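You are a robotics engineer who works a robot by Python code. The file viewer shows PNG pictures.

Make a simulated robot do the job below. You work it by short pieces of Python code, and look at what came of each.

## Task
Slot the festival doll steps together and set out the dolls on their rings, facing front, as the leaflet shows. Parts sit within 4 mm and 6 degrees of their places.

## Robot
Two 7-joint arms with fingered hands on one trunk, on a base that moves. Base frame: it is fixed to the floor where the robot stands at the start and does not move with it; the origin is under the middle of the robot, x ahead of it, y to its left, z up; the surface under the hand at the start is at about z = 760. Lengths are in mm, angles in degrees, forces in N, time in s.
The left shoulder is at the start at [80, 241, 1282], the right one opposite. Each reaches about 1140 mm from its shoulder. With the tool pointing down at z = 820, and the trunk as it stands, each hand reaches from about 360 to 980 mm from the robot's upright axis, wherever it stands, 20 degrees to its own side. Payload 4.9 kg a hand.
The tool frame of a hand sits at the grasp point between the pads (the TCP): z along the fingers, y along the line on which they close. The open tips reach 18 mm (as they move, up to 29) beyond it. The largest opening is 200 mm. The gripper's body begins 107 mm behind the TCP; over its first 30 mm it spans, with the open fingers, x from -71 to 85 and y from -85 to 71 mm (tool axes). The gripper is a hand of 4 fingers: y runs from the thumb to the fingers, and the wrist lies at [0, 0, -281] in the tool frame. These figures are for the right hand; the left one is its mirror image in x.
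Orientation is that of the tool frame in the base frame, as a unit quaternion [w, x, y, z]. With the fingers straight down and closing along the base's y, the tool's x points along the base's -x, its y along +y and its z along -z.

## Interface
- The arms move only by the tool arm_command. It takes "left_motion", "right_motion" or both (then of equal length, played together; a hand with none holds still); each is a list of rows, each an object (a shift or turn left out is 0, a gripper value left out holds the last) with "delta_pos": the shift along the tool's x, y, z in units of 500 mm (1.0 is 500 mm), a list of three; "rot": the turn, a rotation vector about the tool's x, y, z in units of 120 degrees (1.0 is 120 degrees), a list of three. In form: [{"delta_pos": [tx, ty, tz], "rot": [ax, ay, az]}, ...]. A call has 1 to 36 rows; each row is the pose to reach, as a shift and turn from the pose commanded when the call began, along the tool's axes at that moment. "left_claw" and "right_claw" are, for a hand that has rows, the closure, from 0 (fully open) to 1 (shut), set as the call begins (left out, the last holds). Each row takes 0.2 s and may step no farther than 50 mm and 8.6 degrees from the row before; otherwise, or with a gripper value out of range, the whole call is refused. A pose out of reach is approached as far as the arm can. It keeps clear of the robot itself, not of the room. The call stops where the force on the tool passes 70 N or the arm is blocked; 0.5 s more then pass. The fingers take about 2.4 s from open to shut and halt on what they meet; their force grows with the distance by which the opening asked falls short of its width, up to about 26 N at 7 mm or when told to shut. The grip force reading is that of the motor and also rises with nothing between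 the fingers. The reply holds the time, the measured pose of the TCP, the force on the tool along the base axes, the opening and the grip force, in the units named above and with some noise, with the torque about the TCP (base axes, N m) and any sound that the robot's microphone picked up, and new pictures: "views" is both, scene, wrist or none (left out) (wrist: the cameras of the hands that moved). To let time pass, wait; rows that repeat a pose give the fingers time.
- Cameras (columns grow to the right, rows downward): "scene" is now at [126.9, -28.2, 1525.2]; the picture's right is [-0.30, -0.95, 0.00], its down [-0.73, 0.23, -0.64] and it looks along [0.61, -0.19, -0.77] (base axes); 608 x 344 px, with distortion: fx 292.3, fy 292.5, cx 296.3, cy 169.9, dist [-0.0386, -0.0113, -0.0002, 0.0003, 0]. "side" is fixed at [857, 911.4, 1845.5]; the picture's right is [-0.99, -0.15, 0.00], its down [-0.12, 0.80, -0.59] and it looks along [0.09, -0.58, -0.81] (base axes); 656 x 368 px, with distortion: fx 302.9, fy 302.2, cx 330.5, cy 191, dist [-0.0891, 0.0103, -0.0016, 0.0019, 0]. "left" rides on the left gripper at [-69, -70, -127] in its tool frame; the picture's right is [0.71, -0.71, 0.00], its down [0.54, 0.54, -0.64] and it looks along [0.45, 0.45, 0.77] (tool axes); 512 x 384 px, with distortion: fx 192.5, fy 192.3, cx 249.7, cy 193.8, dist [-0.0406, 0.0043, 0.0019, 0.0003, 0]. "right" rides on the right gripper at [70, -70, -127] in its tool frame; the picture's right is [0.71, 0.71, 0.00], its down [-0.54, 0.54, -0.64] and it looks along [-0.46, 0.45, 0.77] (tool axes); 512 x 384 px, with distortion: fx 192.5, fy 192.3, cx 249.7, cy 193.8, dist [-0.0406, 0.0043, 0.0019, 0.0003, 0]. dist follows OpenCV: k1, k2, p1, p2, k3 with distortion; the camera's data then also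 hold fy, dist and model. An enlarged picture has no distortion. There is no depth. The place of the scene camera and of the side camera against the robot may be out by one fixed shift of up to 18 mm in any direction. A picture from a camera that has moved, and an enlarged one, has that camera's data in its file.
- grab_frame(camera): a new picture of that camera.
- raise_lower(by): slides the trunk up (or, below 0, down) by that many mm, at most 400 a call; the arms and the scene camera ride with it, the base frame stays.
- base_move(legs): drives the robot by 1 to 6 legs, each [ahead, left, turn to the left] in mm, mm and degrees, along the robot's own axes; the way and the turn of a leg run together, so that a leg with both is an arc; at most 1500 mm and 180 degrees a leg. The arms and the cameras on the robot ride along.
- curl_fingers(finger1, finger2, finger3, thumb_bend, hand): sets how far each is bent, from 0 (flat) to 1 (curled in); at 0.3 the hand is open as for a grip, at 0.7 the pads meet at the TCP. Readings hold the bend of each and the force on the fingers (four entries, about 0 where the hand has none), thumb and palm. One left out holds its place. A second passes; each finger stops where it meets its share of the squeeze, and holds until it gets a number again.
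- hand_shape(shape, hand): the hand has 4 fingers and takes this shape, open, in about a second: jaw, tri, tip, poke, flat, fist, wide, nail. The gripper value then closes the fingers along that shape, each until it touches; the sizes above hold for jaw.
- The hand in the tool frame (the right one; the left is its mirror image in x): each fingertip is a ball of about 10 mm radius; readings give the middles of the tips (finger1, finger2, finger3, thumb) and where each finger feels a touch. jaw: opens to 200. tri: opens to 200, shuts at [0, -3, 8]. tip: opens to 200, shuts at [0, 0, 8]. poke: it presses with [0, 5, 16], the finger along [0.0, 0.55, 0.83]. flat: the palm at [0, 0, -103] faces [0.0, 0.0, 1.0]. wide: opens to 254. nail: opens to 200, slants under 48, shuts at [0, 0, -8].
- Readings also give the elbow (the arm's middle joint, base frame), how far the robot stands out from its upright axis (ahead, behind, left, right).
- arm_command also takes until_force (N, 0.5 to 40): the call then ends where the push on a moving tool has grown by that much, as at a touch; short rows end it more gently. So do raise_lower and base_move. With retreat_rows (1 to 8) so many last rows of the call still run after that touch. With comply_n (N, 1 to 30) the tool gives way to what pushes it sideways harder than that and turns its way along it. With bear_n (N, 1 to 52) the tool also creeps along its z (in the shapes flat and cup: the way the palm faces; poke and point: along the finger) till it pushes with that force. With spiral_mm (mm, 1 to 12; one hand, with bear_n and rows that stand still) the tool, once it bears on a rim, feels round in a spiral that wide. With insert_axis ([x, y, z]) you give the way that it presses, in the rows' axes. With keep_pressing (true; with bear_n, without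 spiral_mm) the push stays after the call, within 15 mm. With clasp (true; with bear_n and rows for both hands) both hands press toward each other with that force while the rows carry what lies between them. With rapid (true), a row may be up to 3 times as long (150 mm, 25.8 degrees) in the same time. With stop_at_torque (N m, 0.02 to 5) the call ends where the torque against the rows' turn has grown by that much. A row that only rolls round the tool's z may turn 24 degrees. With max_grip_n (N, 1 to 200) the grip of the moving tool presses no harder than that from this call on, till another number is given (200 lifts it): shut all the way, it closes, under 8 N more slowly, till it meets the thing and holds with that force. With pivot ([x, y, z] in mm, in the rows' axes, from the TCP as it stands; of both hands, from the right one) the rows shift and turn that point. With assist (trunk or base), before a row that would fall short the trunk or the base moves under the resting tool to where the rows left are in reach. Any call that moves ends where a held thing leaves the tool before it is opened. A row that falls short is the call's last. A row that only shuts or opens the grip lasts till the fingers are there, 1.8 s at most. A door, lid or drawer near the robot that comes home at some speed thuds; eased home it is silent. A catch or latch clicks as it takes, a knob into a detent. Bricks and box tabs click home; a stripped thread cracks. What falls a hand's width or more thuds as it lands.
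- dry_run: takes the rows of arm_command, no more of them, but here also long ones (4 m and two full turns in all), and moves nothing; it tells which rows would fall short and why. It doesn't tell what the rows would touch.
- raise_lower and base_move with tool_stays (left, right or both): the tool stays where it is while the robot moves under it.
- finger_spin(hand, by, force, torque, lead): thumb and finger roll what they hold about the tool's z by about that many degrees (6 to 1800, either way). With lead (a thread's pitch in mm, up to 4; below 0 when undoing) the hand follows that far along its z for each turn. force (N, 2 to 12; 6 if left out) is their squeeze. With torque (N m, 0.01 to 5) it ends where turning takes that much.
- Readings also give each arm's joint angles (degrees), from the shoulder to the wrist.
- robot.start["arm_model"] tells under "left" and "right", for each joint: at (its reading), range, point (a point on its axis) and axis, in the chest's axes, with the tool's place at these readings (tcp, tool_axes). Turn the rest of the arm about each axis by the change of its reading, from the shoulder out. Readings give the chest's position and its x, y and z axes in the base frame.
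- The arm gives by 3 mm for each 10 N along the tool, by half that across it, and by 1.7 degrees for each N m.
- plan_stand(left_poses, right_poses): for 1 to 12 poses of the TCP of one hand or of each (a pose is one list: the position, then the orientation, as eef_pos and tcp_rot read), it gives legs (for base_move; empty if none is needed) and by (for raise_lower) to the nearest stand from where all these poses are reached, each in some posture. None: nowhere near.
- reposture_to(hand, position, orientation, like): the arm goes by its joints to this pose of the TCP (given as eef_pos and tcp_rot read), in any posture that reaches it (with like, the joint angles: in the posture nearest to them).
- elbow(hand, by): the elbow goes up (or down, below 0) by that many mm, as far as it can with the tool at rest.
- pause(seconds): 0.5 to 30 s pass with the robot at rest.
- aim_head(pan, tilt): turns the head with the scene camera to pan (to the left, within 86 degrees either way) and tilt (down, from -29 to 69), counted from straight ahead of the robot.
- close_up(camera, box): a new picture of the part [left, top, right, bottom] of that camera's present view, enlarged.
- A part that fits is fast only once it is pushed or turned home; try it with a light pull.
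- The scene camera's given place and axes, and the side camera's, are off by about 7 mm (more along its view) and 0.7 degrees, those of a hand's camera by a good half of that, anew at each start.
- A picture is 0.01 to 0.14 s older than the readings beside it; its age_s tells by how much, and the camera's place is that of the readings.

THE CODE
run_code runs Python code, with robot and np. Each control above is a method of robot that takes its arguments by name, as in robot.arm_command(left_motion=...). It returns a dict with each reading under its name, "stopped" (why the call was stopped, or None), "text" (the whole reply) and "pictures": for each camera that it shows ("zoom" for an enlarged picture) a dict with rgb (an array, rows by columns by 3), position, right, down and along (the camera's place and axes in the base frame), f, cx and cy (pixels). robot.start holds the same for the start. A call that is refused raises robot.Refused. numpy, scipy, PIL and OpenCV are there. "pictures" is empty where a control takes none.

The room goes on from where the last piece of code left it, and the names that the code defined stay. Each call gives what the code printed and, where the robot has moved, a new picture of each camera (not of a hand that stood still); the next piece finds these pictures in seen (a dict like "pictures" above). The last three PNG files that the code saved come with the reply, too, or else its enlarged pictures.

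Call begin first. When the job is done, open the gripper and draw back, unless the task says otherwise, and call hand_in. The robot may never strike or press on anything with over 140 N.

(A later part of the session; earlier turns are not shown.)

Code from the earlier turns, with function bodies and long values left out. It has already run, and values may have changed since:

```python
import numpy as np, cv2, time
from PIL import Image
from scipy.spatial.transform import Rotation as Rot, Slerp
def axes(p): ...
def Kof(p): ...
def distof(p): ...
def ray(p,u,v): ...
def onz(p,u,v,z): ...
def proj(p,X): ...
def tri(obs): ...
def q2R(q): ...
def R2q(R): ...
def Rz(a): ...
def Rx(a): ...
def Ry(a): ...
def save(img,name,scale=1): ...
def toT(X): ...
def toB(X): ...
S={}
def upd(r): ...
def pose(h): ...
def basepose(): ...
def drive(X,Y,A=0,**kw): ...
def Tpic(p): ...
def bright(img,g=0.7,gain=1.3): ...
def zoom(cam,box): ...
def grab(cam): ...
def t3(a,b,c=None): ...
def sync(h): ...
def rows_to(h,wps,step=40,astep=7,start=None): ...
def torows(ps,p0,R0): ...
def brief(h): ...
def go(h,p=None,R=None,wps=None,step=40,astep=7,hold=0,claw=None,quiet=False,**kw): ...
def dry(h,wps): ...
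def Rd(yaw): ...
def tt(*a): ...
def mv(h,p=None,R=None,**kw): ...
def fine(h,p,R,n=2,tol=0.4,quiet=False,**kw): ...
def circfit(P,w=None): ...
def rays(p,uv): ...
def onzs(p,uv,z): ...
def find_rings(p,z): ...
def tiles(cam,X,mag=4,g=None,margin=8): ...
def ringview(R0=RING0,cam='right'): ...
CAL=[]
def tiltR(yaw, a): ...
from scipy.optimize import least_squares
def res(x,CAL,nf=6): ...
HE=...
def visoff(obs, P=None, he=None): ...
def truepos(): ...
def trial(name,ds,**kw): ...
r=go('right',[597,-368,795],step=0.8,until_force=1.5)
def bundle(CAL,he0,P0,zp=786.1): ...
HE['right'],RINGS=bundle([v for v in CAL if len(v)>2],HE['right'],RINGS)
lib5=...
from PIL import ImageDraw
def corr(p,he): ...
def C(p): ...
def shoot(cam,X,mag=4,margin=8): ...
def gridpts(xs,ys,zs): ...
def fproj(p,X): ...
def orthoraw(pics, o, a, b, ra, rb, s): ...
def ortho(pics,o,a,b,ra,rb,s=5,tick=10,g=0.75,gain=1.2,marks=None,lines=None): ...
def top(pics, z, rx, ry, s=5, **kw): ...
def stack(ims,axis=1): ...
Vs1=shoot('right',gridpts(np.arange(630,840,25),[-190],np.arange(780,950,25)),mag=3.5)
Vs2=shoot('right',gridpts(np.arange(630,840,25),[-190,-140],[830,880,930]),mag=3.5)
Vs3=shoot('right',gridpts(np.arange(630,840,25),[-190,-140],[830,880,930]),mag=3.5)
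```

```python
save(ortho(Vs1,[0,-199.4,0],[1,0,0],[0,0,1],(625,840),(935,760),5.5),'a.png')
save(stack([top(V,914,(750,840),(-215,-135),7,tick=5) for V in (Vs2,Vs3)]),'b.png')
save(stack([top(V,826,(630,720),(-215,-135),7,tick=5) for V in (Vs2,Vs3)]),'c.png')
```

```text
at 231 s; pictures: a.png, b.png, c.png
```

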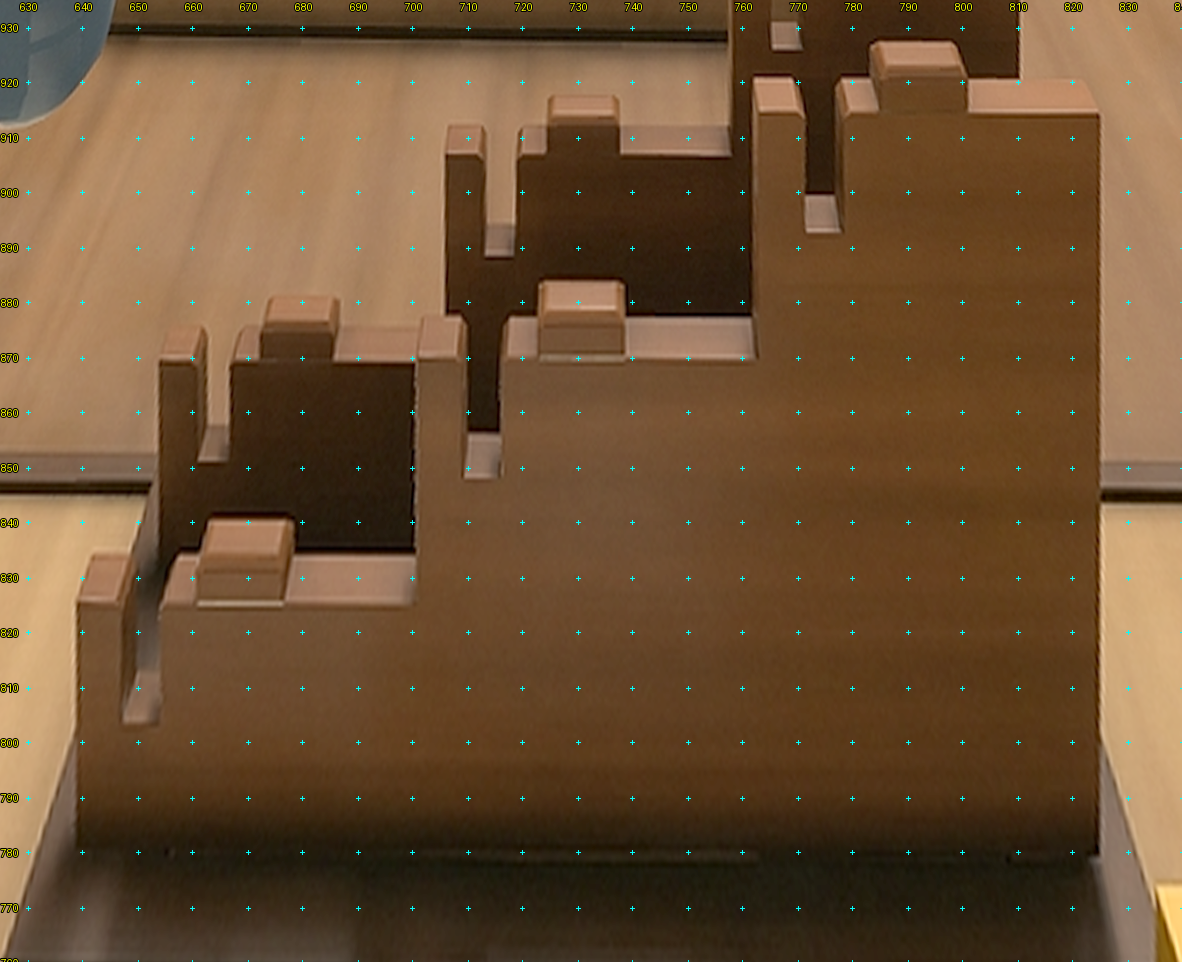

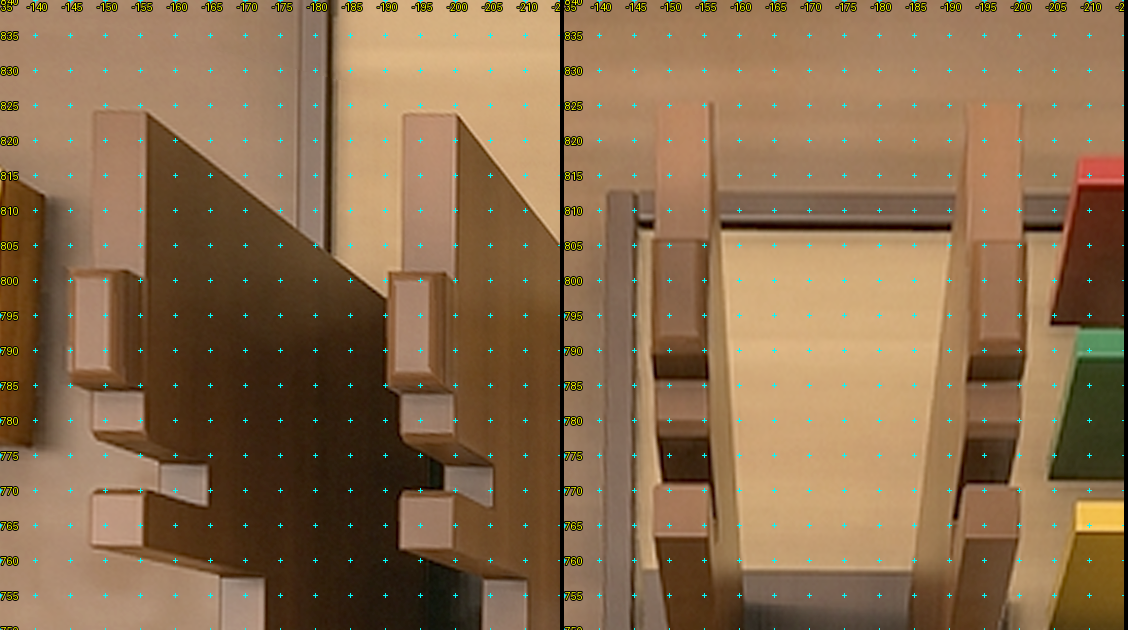

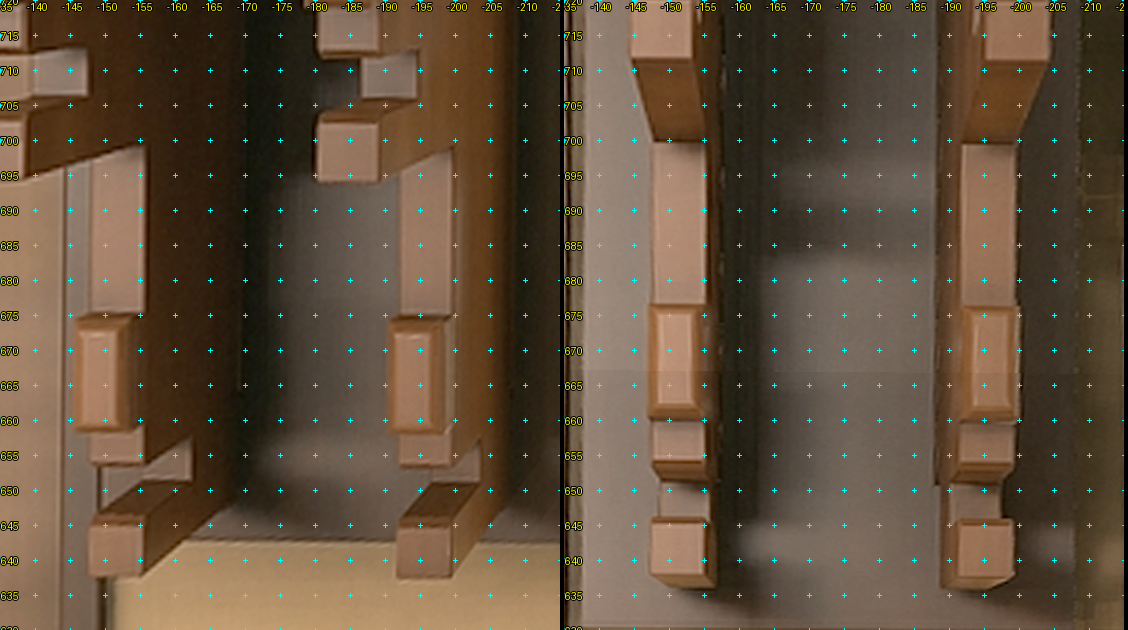

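```python
fine('right',[740,-365,1040],Rd(-45),n=1)
fine('right',[760,-365,960],Rd(-45),n=1)
Vr1=shoot('right',np.r_[gridpts([820,880],np.arange(-520,-200,25),[770,815]),gridpts([705,770],np.arange(-520,-200,25),[786])],mag=3.5)
fine('right',[880,-365,1000],Rd(-45),n=1)
Vr2=shoot('right',gridpts([820,880],np.arange(-520,-200,25),[770,815]),mag=3.5)
save(stack([top(V,811,(800,900),(-525,-205),3.7) for V in (Vr1,Vr2)],0),'a.png')
save(top(Vr1,786.1,(690,780),(-525,-205),3.7),'b.png')
save(Vr1[0]['rgb'],'c.png',2)
```

```text
r p=[ 740.25 -365.78 1040.5 ] zyx=[-44.84   0.17   0.27] F=[0.31 0.32 0.8 ] M=[ 0.03 -0.01 -0.02] w=198.8 g=0.1
r p=[ 760.06 -364.95  960.5 ] zyx=[-44.93  -0.11  -0.02] F=[-0.41 -0.04 -0.5 ] M=[ 0.02  0.02 -0.04] w=198.8 g=0.0
r p=[ 880.66 -362.99  999.6 ] zyx=[-44.93   0.36  -0.04] F=[-0.15  0.69 -0.6 ] M=[-0.02  0.02 -0.01] w=198.8 g=0.1
at 238 s; pictures: scene, right, side, a.png, b.png, c.png
```

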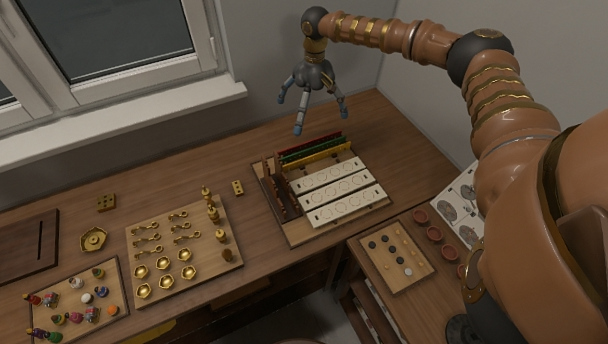

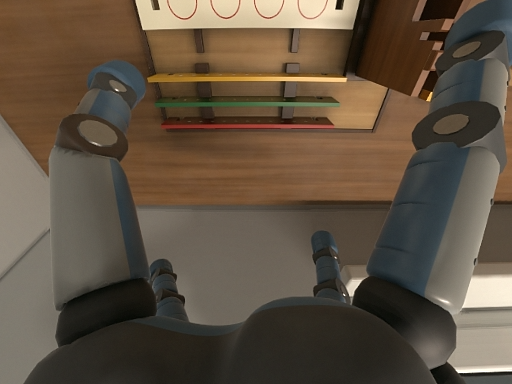

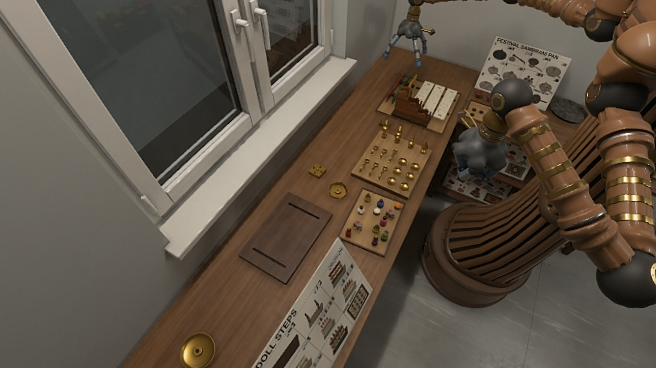

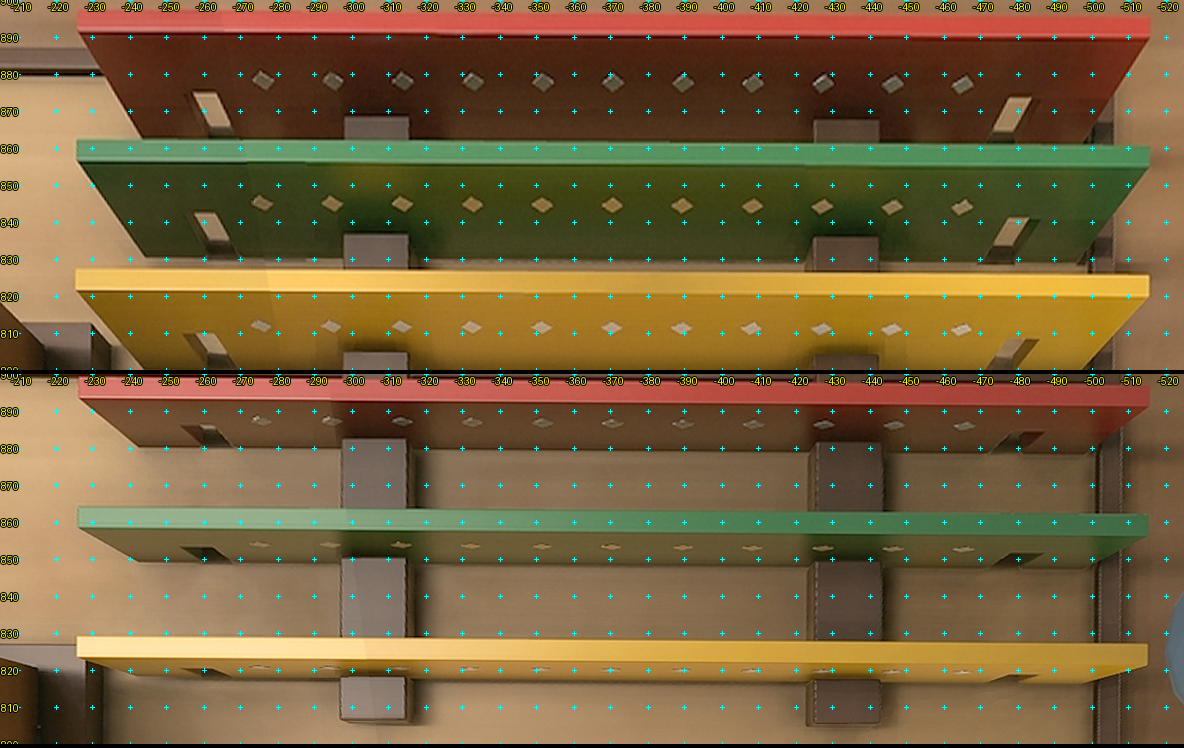

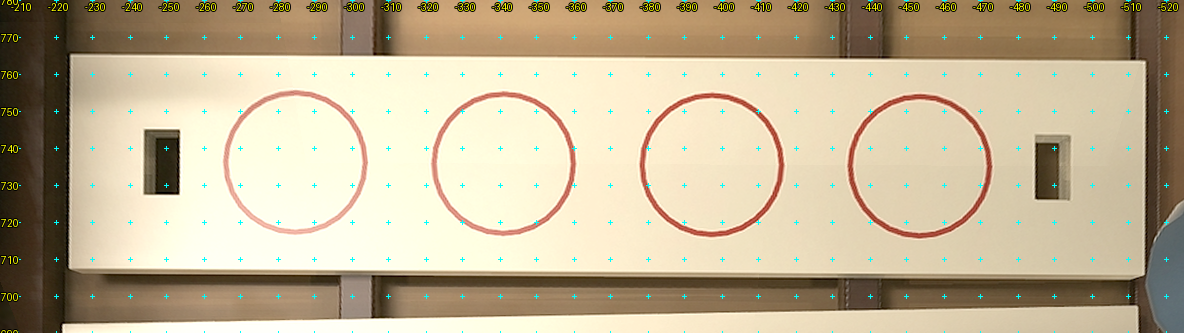

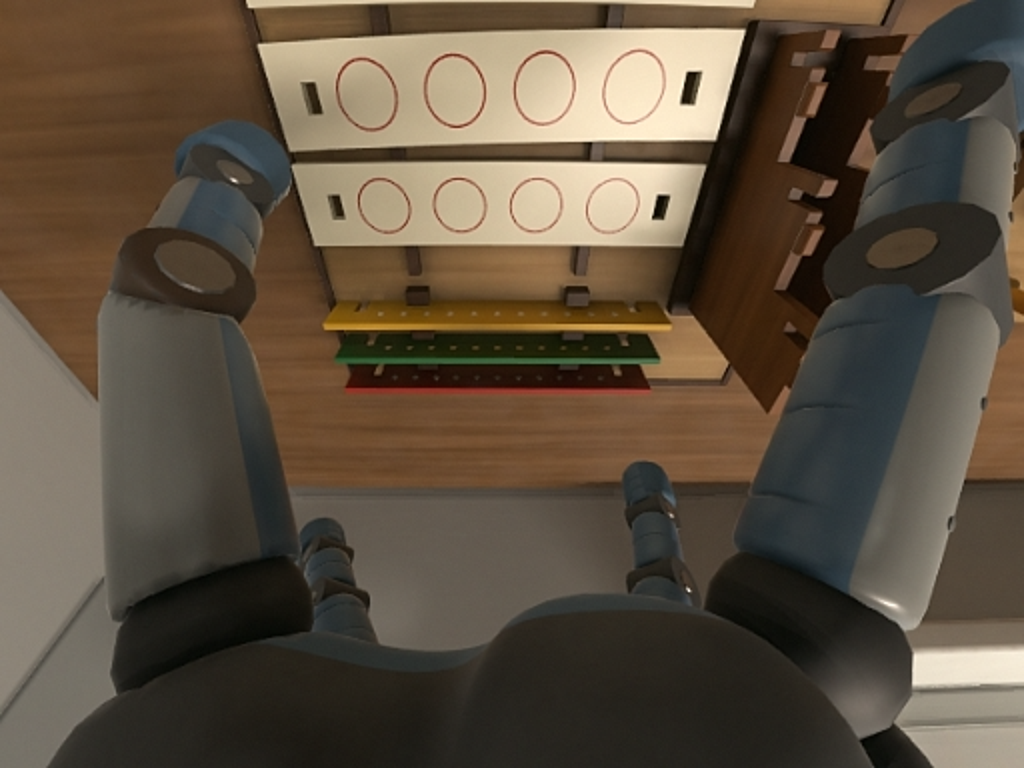

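```python
b=basepose()
mv('right',[b[0]+620,b[1]-320,1130],Rd(0),hold=1)
print(S['right_joint angles'],toT(S['right_elbow']),toT(S['chest position']))
drive(150,500)
drive(150,960)
upd(robot.aim_head(pan=-12,tilt=48))
sync('right');print(brief('right'),brief('left'),S['stands out'])
for p in ([920,630,850],[980,870,850],[980,750,980],[920,870,1000]):
    print(p,dry('right',[([850,650,1100],Rd(0)),(p,Rd(0))]).split('\n')[0])
```

```text
r p=[ 705.72 -266.82 1127.6 ] zyx=[-0.28 -0.11  0.02] F=[ 0.21  0.29 -0.2 ] M=[0.02 0.02 0.01] w=198.8 g=0.1
[62.0, 91.5, -93.4, 113.8, 89.7, -86.2, -38.1] [ 411.44 -562.61 1434.4 ] [  92.54   54.22 1427.  ]
base [147.99 488.37  -0.5 ] None
base [145.01 948.29   0.  ] None
r p=[ 767.64  635.79 1127.3 ] zyx=[ 0.19 -0.02 -0.11] F=[-0.54  0.02  0.7 ] M=[-0.02 -0.02 -0.03] w=198.8 g=0.1 l p=[ 476.25 1418.54 1182.6 ] zyx=[0.19 0.02 0.11] F=[-0.46 -0.49  0.5 ] M=[-0.01  0.01  0.01] w=0.1 g=0.1 [778.0, 300.0, 754.0, 696.0]
[920, 630, 850] every row is in reach
[980, 870, 850] every row is in reach
[980, 750, 980] every row is in reach
[920, 870, 1000] every row is in reach
at 249 s; pictures: scene, right, left, side
```

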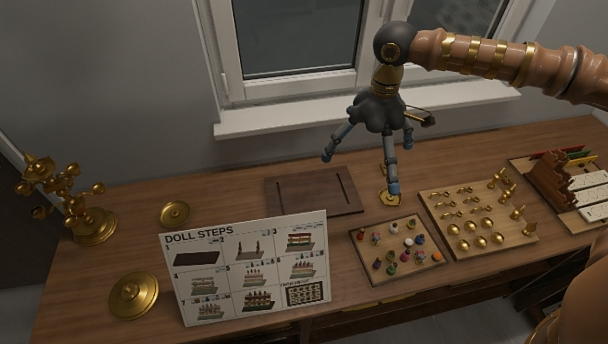

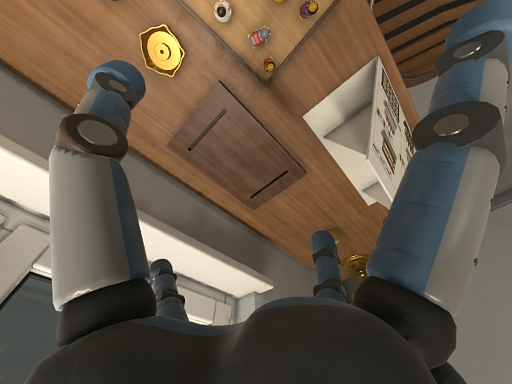

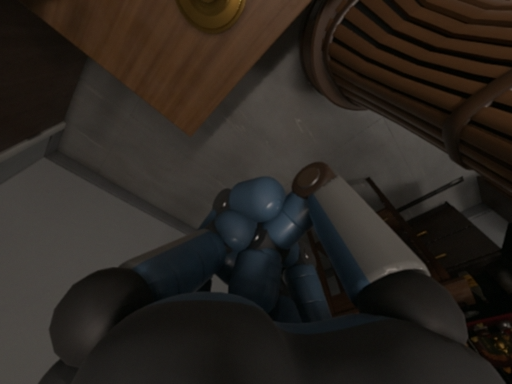

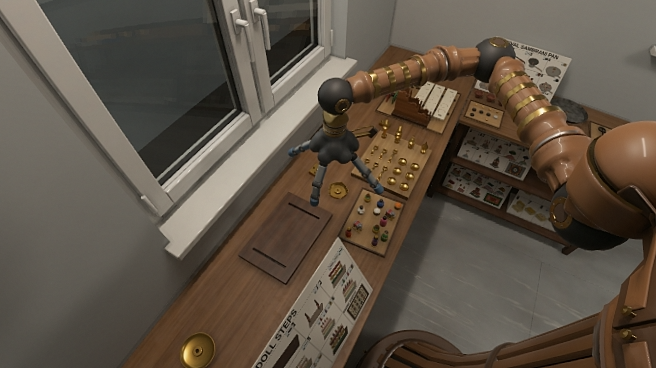

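```python
gA=C(grab('right'))
fine('right',[900,700,1100],Rd(-45),n=0)
fine('right',[910,745,1020],Rd(-45),n=1)
BP=gridpts(np.arange(810,1060,30),np.arange(570,940,30),[780])
Vb1=shoot('right',BP,mag=3.5)
print(toT(S['right_elbow']),S['right_joint angles'])
fine('right',[920,700,1020],Rd(45),n=1)
Vb2=shoot('right',BP,mag=3.5)
fine('right',[920,780,1020],Rd(-135),n=1)
Vb3=shoot('right',BP,mag=3.5)
save(top(Vb1,780,(800,1070),(560,940),3),'a.png')
save(stack([top(V,780,(800,1070),(560,940),2.2,tick=20) for V in (Vb2,Vb3)],0),'b.png')
save(bright(np.hstack([Vb1[0]['rgb'],Vb2[0]['rgb'],Vb3[0]['rgb']])),'c.png')
```

```text
r p=[ 899.48  701.02 1099.4 ] zyx=[-44.93  -0.2   -0.16] F=[-0.32 -0.01  0.4 ] M=[-0.02  0.    0.  ] w=198.8 g=0.0
r p=[ 910.47  744.82 1018.7 ] zyx=[-44.84   0.07  -0.34] F=[0.19 0.07 0.1 ] M=[-0.02 -0.02  0.01] w=198.8 g=0.0
[ 604.61  469.72 1370.3 ] [38.3, 83.5, -98.3, 85.2, 84.0, -81.3, 3.0]
r p=[ 921.09  699.84 1020.4 ] zyx=[44.96 -0.22 -0.13] F=[ 0.78 -0.67 -1.  ] M=[-0.01  0.03  0.02] w=198.8 g=0.1
r p=[ 919.72  781.07 1019.9 ] zyx=[-134.59    0.06    0.1 ] F=[-0.31 -0.32 -0.5 ] M=[ 0.03  0.01 -0.02] w=198.8 g=0.1
at 264 s; pictures: scene, right, side, a.png, b.png, c.png
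```

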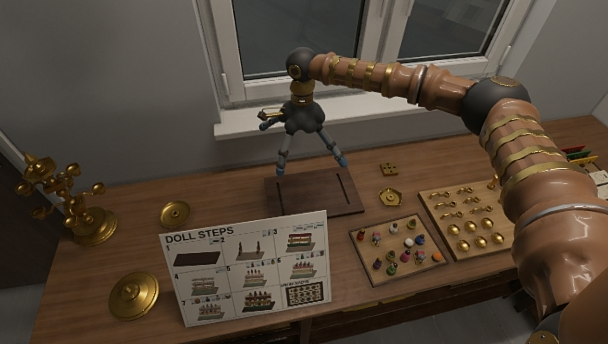

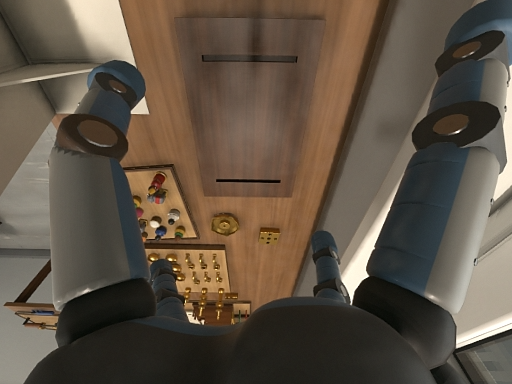

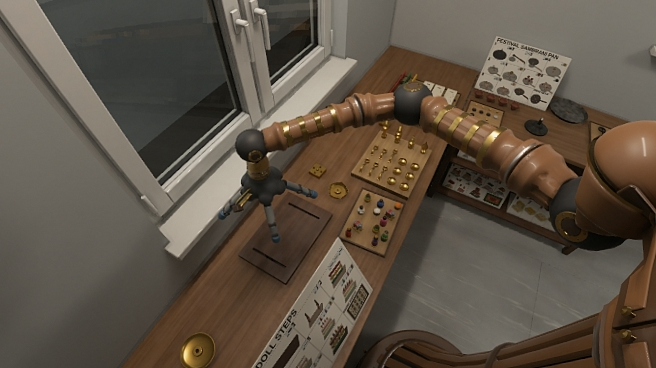

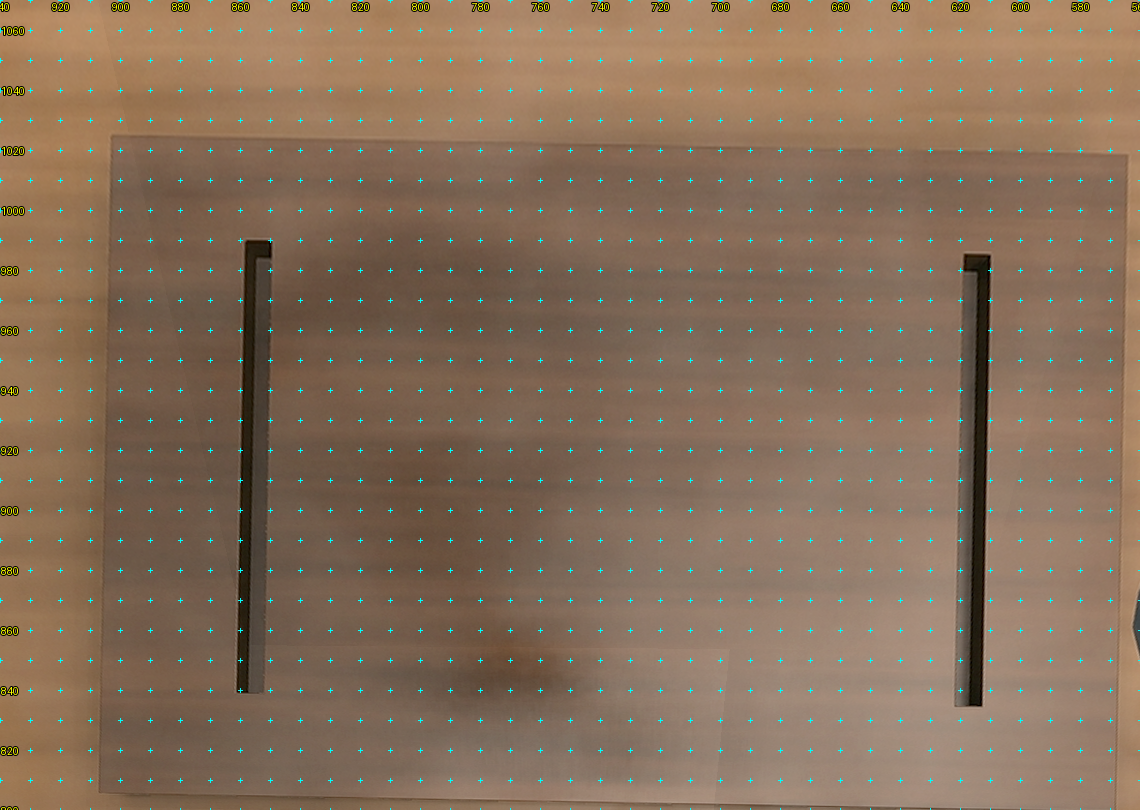

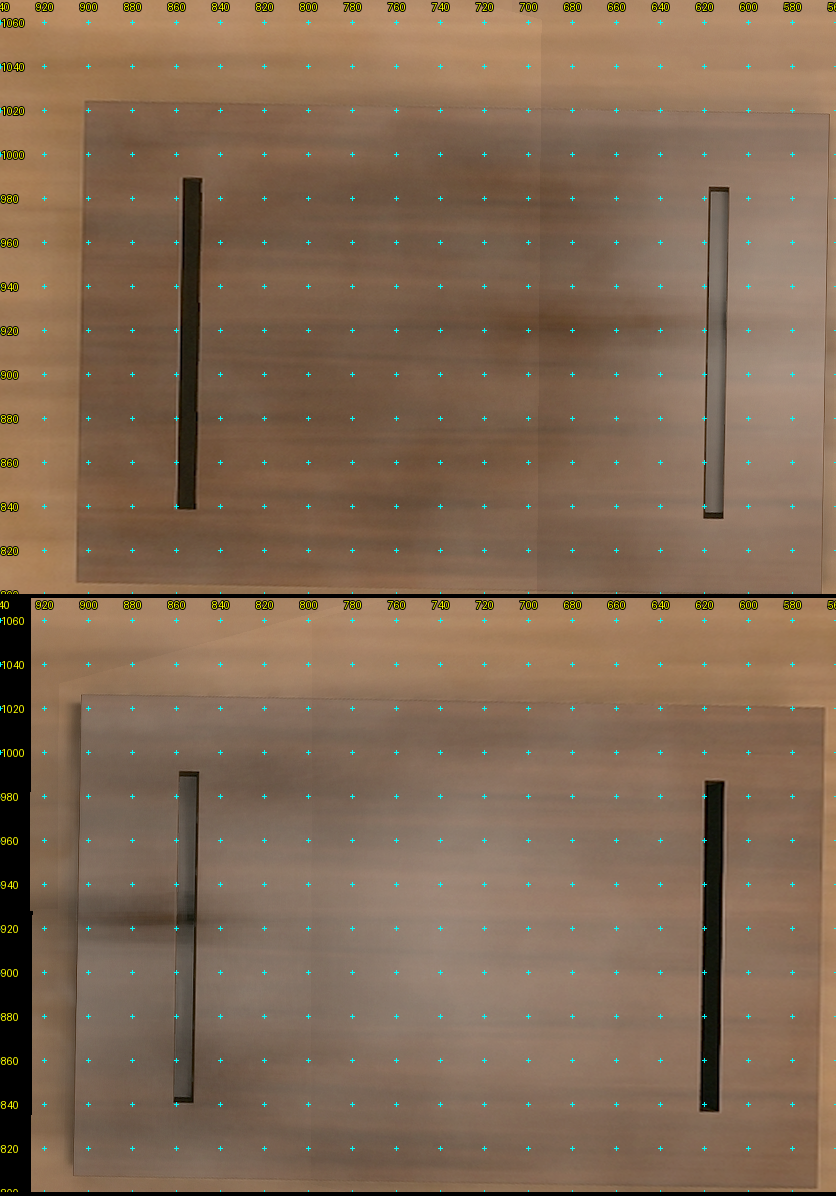

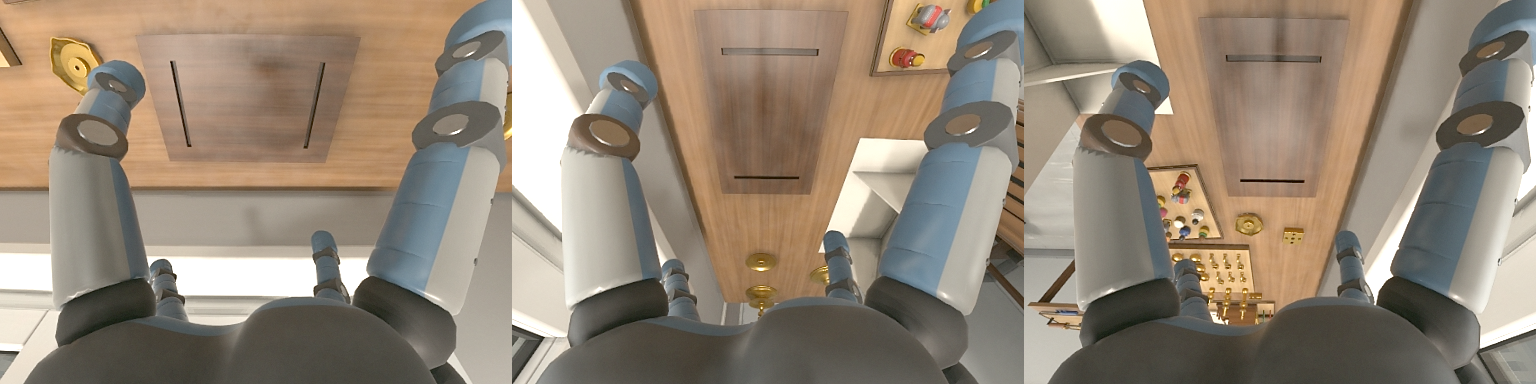

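```python
lib6=r'''
from scipy.optimize import least_squares
from scipy.ndimage import map_coordinates, gaussian_filter
def mk(edges,boxes,sp=2.5):
    P=[];T=[];I=[]
    for k,(A,B) in enumerate(edges):
        A=np.array(A,float);B=np.array(B,float);L=np.linalg.norm(B-A)
        if L<3: continue
        n=max(2,int((L-2)/(sp if L>25 else 1.5)))
        for s in np.linspace(1.3,L-1.3,n): P.append(A+(B-A)*s/L);T.append((B-A)/L);I.append(k)
    return dict(P=np.array(P),T=np.array(T),I=np.array(I),edges=edges,boxes=[(np.array(a,float),np.array(b,float)) for a,b in boxes])
def loop(pts): return [(pts[i],pts[(i+1)%len(pts)]) for i in range(len(pts))]
def rect(x0,x1,y0,y1,z): return loop([(x0,y0,z),(x1,y0,z),(x1,y1,z),(x0,y1,z)])
def hits(P,c,boxes):
    d=c-P; d=np.where(np.abs(d)<1e-9,1e-9,d); h=np.zeros(len(P),bool)
    for lo,hi in boxes:
        t0=(lo+0.04-P)/d;t1=(hi-0.04-P)/d
        a=np.minimum(t0,t1).max(1);b=np.maximum(t0,t1).min(1)
        h|=(a<b)&(b>0)&(a<1)
    return h
def visible(M,ps,c,occ=()):
    t,R=ps; v=~hits(M['P'],(c-t)@R,M['boxes']); W=M['P']@R.T+t
    for M2,(t2,R2) in occ: v&=~hits((W-t2)@R2,(c-t2)@R2,M2['boxes'])
    return v
def smooth(p):
    if 'sm' not in p:
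        im=np.sqrt(p['rgb'].astype(np.float32)/255+0.01); p['sm']=cv2.GaussianBlur(im,(0,0),0.9)
    return p['sm']
def candidates(M,ps,views,rng,occ=(),mask=None,thr=0.006,sel=None):
    t,R=ps; W=M['P']@R.T+t; Tw=M['T']@R.T; out=[]
    for V in views:
        c=np.array(V[0]['position']); vis=visible(M,ps,c,occ)
        if sel is not None: vis&=sel
        if mask is not None and V[0].get('cam') in mask:
            uv=np.round(fproj(V[0],W)).astype(int); mm=mask[V[0]['cam']]
            vis&=~mm[np.clip(uv[:,1],0,mm.shape[0]-1),np.clip(uv[:,0],0,mm.shape[1]-1)]
        done=np.zeros(len(W),bool)
        for p in sorted(V,key=lambda p:-p['f']):
            if p.get('dist') is not None and len(V)>1: continue
            h,w=p['rgb'].shape[:2]; uv=fproj(p,W); t2=fproj(p,W+Tw*0.5)-uv
            L=np.linalg.norm(t2,axis=1); dep=(W-c)@np.array(p['along']); sc=p['f']/np.maximum(dep,1)
            ok=vis&~done&(uv[:,0]>5)&(uv[:,0]<w-6)&(uv[:,1]>5)&(uv[:,1]<h-6)&(L>0.1*sc)
            if not ok.any(): continue
            done|=ok; idx=np.nonzero(ok)[0]; tt_=t2[idx]/L[idx,None]; nn=np.c_[-tt_[:,1],tt_[:,0]]
            Rp=int(np.ceil(rng*sc[idx].max()))+2; s=np.arange(-Rp,Rp+.1,0.5); sm=smooth(p); prof=0
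            for k in (-1.5,0,1.5):
                Q=(uv[idx,None,:]+s[None,:,None]*nn[:,None,:]+k*tt_[:,None,:]).astype(np.float32)
                prof=prof+cv2.remap(sm,Q[...,0],Q[...,1],cv2.INTER_LINEAR,borderMode=cv2.BORDER_REPLICATE)/3
            G=np.linalg.norm(prof[:,2:]-prof[:,:-2],axis=2); sg=s[1:-1]
            K=5; D=np.full((len(idx),K),1e4); Wt=np.zeros((len(idx),K))
            for j in range(len(idx)):
                g=G[j]; pk=np.nonzero((g[1:-1]>g[:-2])&(g[1:-1]>=g[2:])&(g[1:-1]>thr)&(np.abs(sg[1:-1])<=rng*sc[idx[j]]+1))[0]+1
                if len(pk)==0: continue
                pk=pk[np.argsort(-g[pk])][:K]
                # drop weak side lobes of a strong edge
                keep=[q for q in pk if not any(g[r]>3*g[q] and abs(sg[r]-sg[q])<4.5 for r in pk)]; pk=np.array(keep)
                off=0.5*0.5*(g[pk-1]-g[pk+1])/(g[pk-1]-2*g[pk]+g[pk+1]-1e-12)
                D[j,:len(pk)]=sg[pk]+off; Wt[j,:len(pk)]=np.clip(g[pk]/0.03,0,1)
            out.append(dict(p=p,idx=idx,uv=uv[idx],nn=nn,D=D,W=Wt,sc=sc[idx]))
    return out
def applyx(ps,x):
    return ps[0]+x[:3], Rot.from_rotvec(np.radians(x[3:6])).as_matrix()@ps[1]
def resid(M,ps,cs):
    t,R=ps; W=M['P']@R.T+t; E=[];Wt=[]
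    for c in cs:
        d=((fproj(c['p'],W[c['idx']])-c['uv'])*c['nn']).sum(1)
        E.append((d[:,None]-c['D'])/c['sc'][:,None]); Wt.append(c['W'])
    return np.concatenate(E),np.concatenate(Wt)
def fit(M,ps,views,sig=(5,5,5,2,2,2),rng=4,occ=(),mask=None,starts=40,quiet=False,sel=None,thr=0.006):
    sig=np.array(sig,float); free=np.nonzero(sig>0)[0]; ps0=ps; rs=np.random.RandomState(0); xt=np.zeros(6)
    for rnd,(rg,ns) in enumerate(((rng,starts),(min(rng,1.5),0))):
        cs=candidates(M,ps,views,rg,occ,mask,sel=sel,thr=thr)
        if not cs: print('nothing seen'); return ps0,None
        E0,Wt=resid(M,ps,cs); J=np.zeros((len(E0),len(free)))
        for k,f in enumerate(free):
            x=np.zeros(6);x[f]=0.05; J[:,k]=(resid(M,applyx(ps,x),cs)[0][:,0]-E0[:,0])/0.05
        Pr=np.diag(1/sig[free]**2); best=None; ar=np.arange(len(E0))
        for st in range(ns+1):
            x=np.zeros(len(free)) if st==0 else rs.randn(len(free))*np.minimum(sig[free],np.array([rg/2]*3+[rg/4]*3)[free])
            for s in ((1.2,0.8,0.5,0.35,0.25,0.25,0.2,0.2) if rnd==0 else (0.35,0.25,0.2,0.2,0.2)):
                for it in range(2):
                    E=E0+(J@x)[:,None]; q=Wt/(1+(E/s)**2)**2; k=q.argmax(1); e=E[ar,k]; w=q[ar,k]/(s*s)/6
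                    H=(J*w[:,None]).T@J+Pr; x=x-np.linalg.solve(H,J.T@(w*e)+Pr@(x+xt[free]))
            E=E0+(J@x)[:,None]; score=(Wt/(1+(E/0.25)**2)).max(1).sum()-3*((x+xt[free])**2/sig[free]**2).sum()
            if best is None or score>best[0]: best=(score,x,H,e)
        x6=np.zeros(6);x6[free]=best[1]; ps=applyx(ps,x6); xt=xt+x6
    sd=np.zeros(6);sd[free]=np.sqrt(np.diag(np.linalg.inv(best[2]))); e=best[3]
    info=dict(n=len(e),inl=float((np.abs(e)<0.4).mean()),sd=sd,dx=xt,cs=cs,e=e)
    if not quiet: print('fit',pstr(ps),'n',len(e),'inl %.2f'%info['inl'],'sd',sd)
    return ps,info
def pstr(ps): return f"t={ps[0]} rxyz={np.degrees(Rot.from_matrix(ps[1]).as_rotvec())}"
def overlay(p,items,scale=2,occ=(),g=0.75,gain=1.2):
    im=cv2.resize(bright(p['rgb'],g,gain),None,fx=scale,fy=scale,interpolation=cv2.INTER_CUBIC)
    for j,(M,ps) in enumerate(items):
        oc=list(occ)+[it for i,it in enumerate(items) if i!=j]
        v=visible(M,ps,np.array(p['position']),oc); uv=(fproj(p,M['P'][v]@ps[1].T+ps[0])+0.5)*scale-0.5
        for u,w in uv:
            if 0<=u<im.shape[1] and 0<=w<im.shape[0]: cv2.circle(im,(int(round(u*8)),int(round(w*8))),8,[(0,255,255),(255,0,255),(0,255,0),(255,255,0)][j%4],-1,cv2.LINE_AA,3)
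    return im
def comp(a,b): return a[0]+a[1]@b[0], a[1]@b[1]
def inv(a): return -a[1].T@a[0], a[1].T
def world(M,ps,k=1): return M['P'][::k]@ps[1].T+ps[0]
def base_model(L=75.6,w=4.6):
    e=rect(-110,110,-170,170,0)
    for s in (-120,120): e+=rect(-L,L,s-w,s+w,0)
    return mk(e,[((-110,-170,-18),(110,170,0))])
def side_model(tl=75,td=12):
    pts=[(-93,0)];boxes=[]
    for i in range(3):
        x=-93+62*i;h=45*(i+1)
        pts+=[(x,h),(x+8.6,h),(x+8.6,h-22),(x+15.4,h-22),(x+15.4,h),(x+22,h),(x+22,h+5.5),(x+38,h+5.5),(x+38,h),(x+62,h)]
        boxes+=[((x,-4,0),(x+8.6,4,h)),((x+8.5,-4,0),(x+15.5,4,h-22)),((x+15.4,-4,0),(x+62.1 if i<2 else 93,4,h)),((x+22,-4,h-1),(x+38,4,h+5.5))]
    pts+=[(93,0),(tl,0),(tl,-td+1.5),(-tl,-td+1.5),(-tl,0)]
    boxes+=[((-tl,-4,-td+1.5),(tl,4,1))]
    e=loop([(x,-4,z) for x,z in pts])+loop([(x,4,z) for x,z in pts])
    e+=[((x,-4,z),(x,4,z)) for x,z in pts if x in(-93,93) or (abs((x+93)%62)<1e-6) ]
    return mk(e,boxes)
'''
open('lib6.py','w').write(lib6); exec(lib6)
MB=base_model(); MS=side_model()
PB=(np.array([913,735.5,779.]),Rz(-1.08))
for V in (Vb1,Vb2,Vb3):
    ps,info=fit(MB,PB,[V],sig=(3,3,3,0,0,1))
PB,info=fit(MB,PB,[Vb1,Vb2,Vb3],sig=(3,3,3,0,0,1))
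def edge_stats(M,info):
    I=np.concatenate([M['I'][c['idx']] for c in info['cs']]); e=info['e']
    for k in np.unique(I):
        m=(I==k)&(np.abs(e)<1.5)
        if m.sum()>2: print(k,M['edges'][k],m.sum(),(I==k).sum(),round(float(np.median(e[m])),2))
ps,info=fit(MB,PB,[Vb1],sig=(3,3,3,0,0,1)); edge_stats(MB,info)
PSL=(np.array([731.5,-151.8,780.]),np.eye(3)); PSR=(np.array([731.5,-196,780.]),np.eye(3))
for V in (Vs1,Vs2,Vs3):
    a,_=fit(MS,PSR,[V],sig=(2,2,2,1,0.3,1),occ=[(MS,PSL)],sel=MS['P'][:,2]>2,rng=3)
    b_,_=fit(MS,PSL,[V],sig=(2,2,2,1,0.3,1),occ=[(MS,PSR)],sel=MS['P'][:,2]>2,rng=3)
a,info=fit(MS,PSR,[Vs1],sig=(2,2,2,1,0.3,1),sel=MS['P'][:,2]>2,rng=3)
save(stack([overlay(t,[(MS,a)],1.3) for t in Vs1[1:3]]),'a.png')
```

```text
fit t=[912.88 735.62 779.13] rxyz=[ 0.    0.   -1.04] n 696 inl 0.98 sd [0.03 0.03 0.07 0.   0.   0.02]
fit t=[911.94 734.63 779.07] rxyz=[ 0.    0.   -1.02] n 696 inl 0.93 sd [0.04 0.03 0.07 0.   0.   0.02]
fit t=[913.96 735.65 778.66] rxyz=[ 0.  0. -1.] n 696 inl 0.88 sd [0.05 0.05 0.09 0.   0.   0.02]
fit t=[912.93 735.25 778.32] rxyz=[ 0.    0.   -1.05] n 2088 inl 0.60 sd [0.03 0.02 0.05 0.   0.   0.01]
fit t=[912.88 735.62 779.12] rxyz=[ 0.    0.   -1.04] n 696 inl 0.98 sd [0.03 0.03 0.07 0.   0.   0.02]
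0 ((-110, -170, 0), (110, -170, 0)) 87 87 -0.06
1 ((110, -170, 0), (110, 170, 0)) 135 135 0.19
2 ((110, 170, 0), (-110, 170, 0)) 87 87 -0.13
3 ((-110, 170, 0), (-110, -170, 0)) 135 135 0.04
4 ((-75.6, -124.6, 0), (75.6, -124.6, 0)) 59 59 -0.04
5 ((75.6, -124.6, 0), (75.6, -115.4, 0)) 4 4 0.39
6 ((75.6, -115.4, 0), (-75.6, -115.4, 0)) 59 59 -0.14
7 ((-75.6, -115.4, 0), (-75.6, -124.6, 0)) 4 4 -0.47
8 ((-75.6, 115.4, 0), (75.6, 115.4, 0)) 59 59 0.03
9 ((75.6, 115.4, 0), (75.6, 124.6, 0)) 4 4 0.07
10 ((75.6, 124.6, 0), (-75.6, 124.6, 0)) 59 59 0.01
11 ((-75.6, 124.6, 0), (-75.6, 115.4, 0)) 4 4 -0.47
fit t=[ 731.45 -196.02  780.42] rxyz=[-0.01  0.08 -0.3 ] n 468 inl 0.79 sd [0.11 0.24 0.23 0.25 0.08 0.11]
fit t=[ 731.95 -151.68  780.21] rxyz=[-0.02 -0.01 -0.39] n 415 inl 0.72 sd [0.13 0.47 0.3  0.32 0.09 0.22]
fit t=[ 729.98 -196.05  780.14] rxyz=[-0.02  0.27 -0.32] n 464 inl 0.77 sd [0.19 0.13 0.48 0.14 0.13 0.07]
fit t=[ 730.52 -151.71  780.54] rxyz=[ 0.04  0.09 -0.38] n 456 inl 0.82 sd [0.15 0.17 0.39 0.17 0.1  0.09]
fit t=[ 730.91 -195.92  780.22] rxyz=[-0.05  0.04 -0.36] n 416 inl 0.88 sd [0.36 0.1  0.72 0.07 0.24 0.04]
fit t=[ 732.12 -151.53  778.84] rxyz=[-0.03  0.04 -0.42] n 416 inl 0.81 sd [0.62 0.11 1.17 0.07 0.28 0.04]
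fit t=[ 731.45 -196.02  780.42] rxyz=[-0.01  0.08 -0.3 ] n 468 inl 0.79 sd [0.11 0.24 0.23 0.25 0.08 0.11]
at 264 s; pictures: a.png
```

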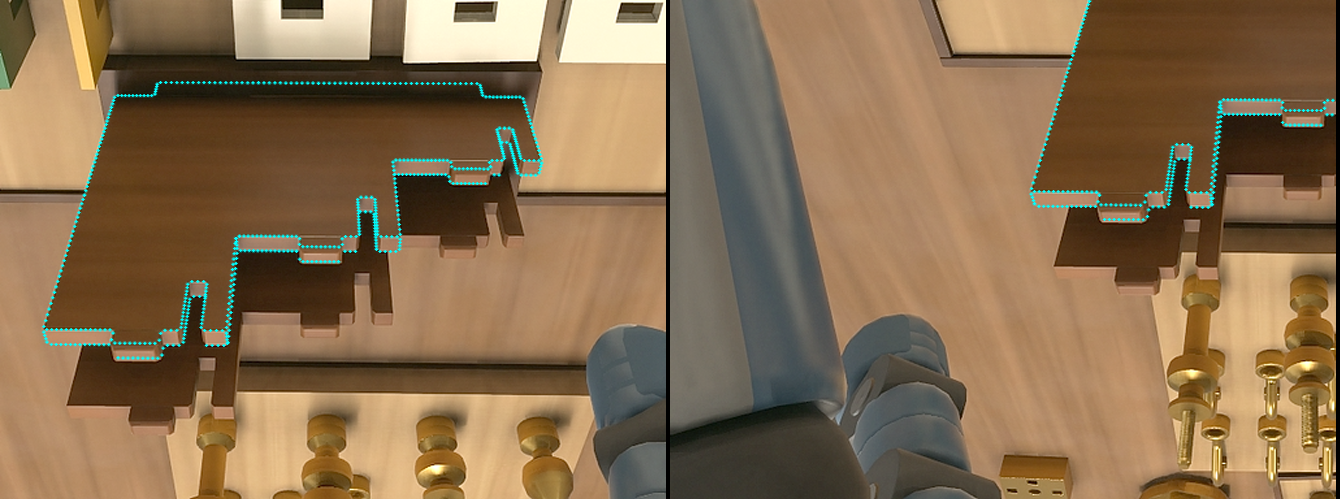

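```python
def showgrid(p,scale=2):
    im=cv2.resize(bright(p['rgb'],0.8,1.0),None,fx=scale,fy=scale,interpolation=cv2.INTER_CUBIC); return im
def drawline(im,p,A,B,col,scale=2):
    X=np.linspace(A,B,120); uv=(fproj(p,X)+.5)*scale-.5
    for u,v in uv:
        if 0<=u<im.shape[1] and 0<=v<im.shape[0]: cv2.circle(im,(int(u),int(v)),1,col,-1)
fine('right',[900,700,1100],Rd(-45),n=0)
Vq=C(grab('right'))
fine('right',[870,620,1150],tiltR(0,-15),n=0)
Vq2=C(grab('right'))
save(np.vstack([showgrid(Vb1[0]),showgrid(Vq)]),'a.png'); save(np.vstack([showgrid(Vb2[0]),showgrid(Vb3[0])]),'b.png'); save(np.vstack([showgrid(gA),showgrid(Vq2)]),'c.png')
```

```text
r p=[ 899.51  698.9  1099.6 ] zyx=[-45.35  -0.05   0.22] F=[-0.67  0.08  0.7 ] M=[-0.05 -0.01 -0.02] w=198.8 g=0.1
r p=[ 868.23  621.11 1149.7 ] zyx=[  1.15 -10.8   10.57] F=[-0.49 -0.71 -0.7 ] M=[-0.03  0.01 -0.05] w=198.8 g=0.1
at 271 s; pictures: scene, right, side, a.png, b.png, c.png
```

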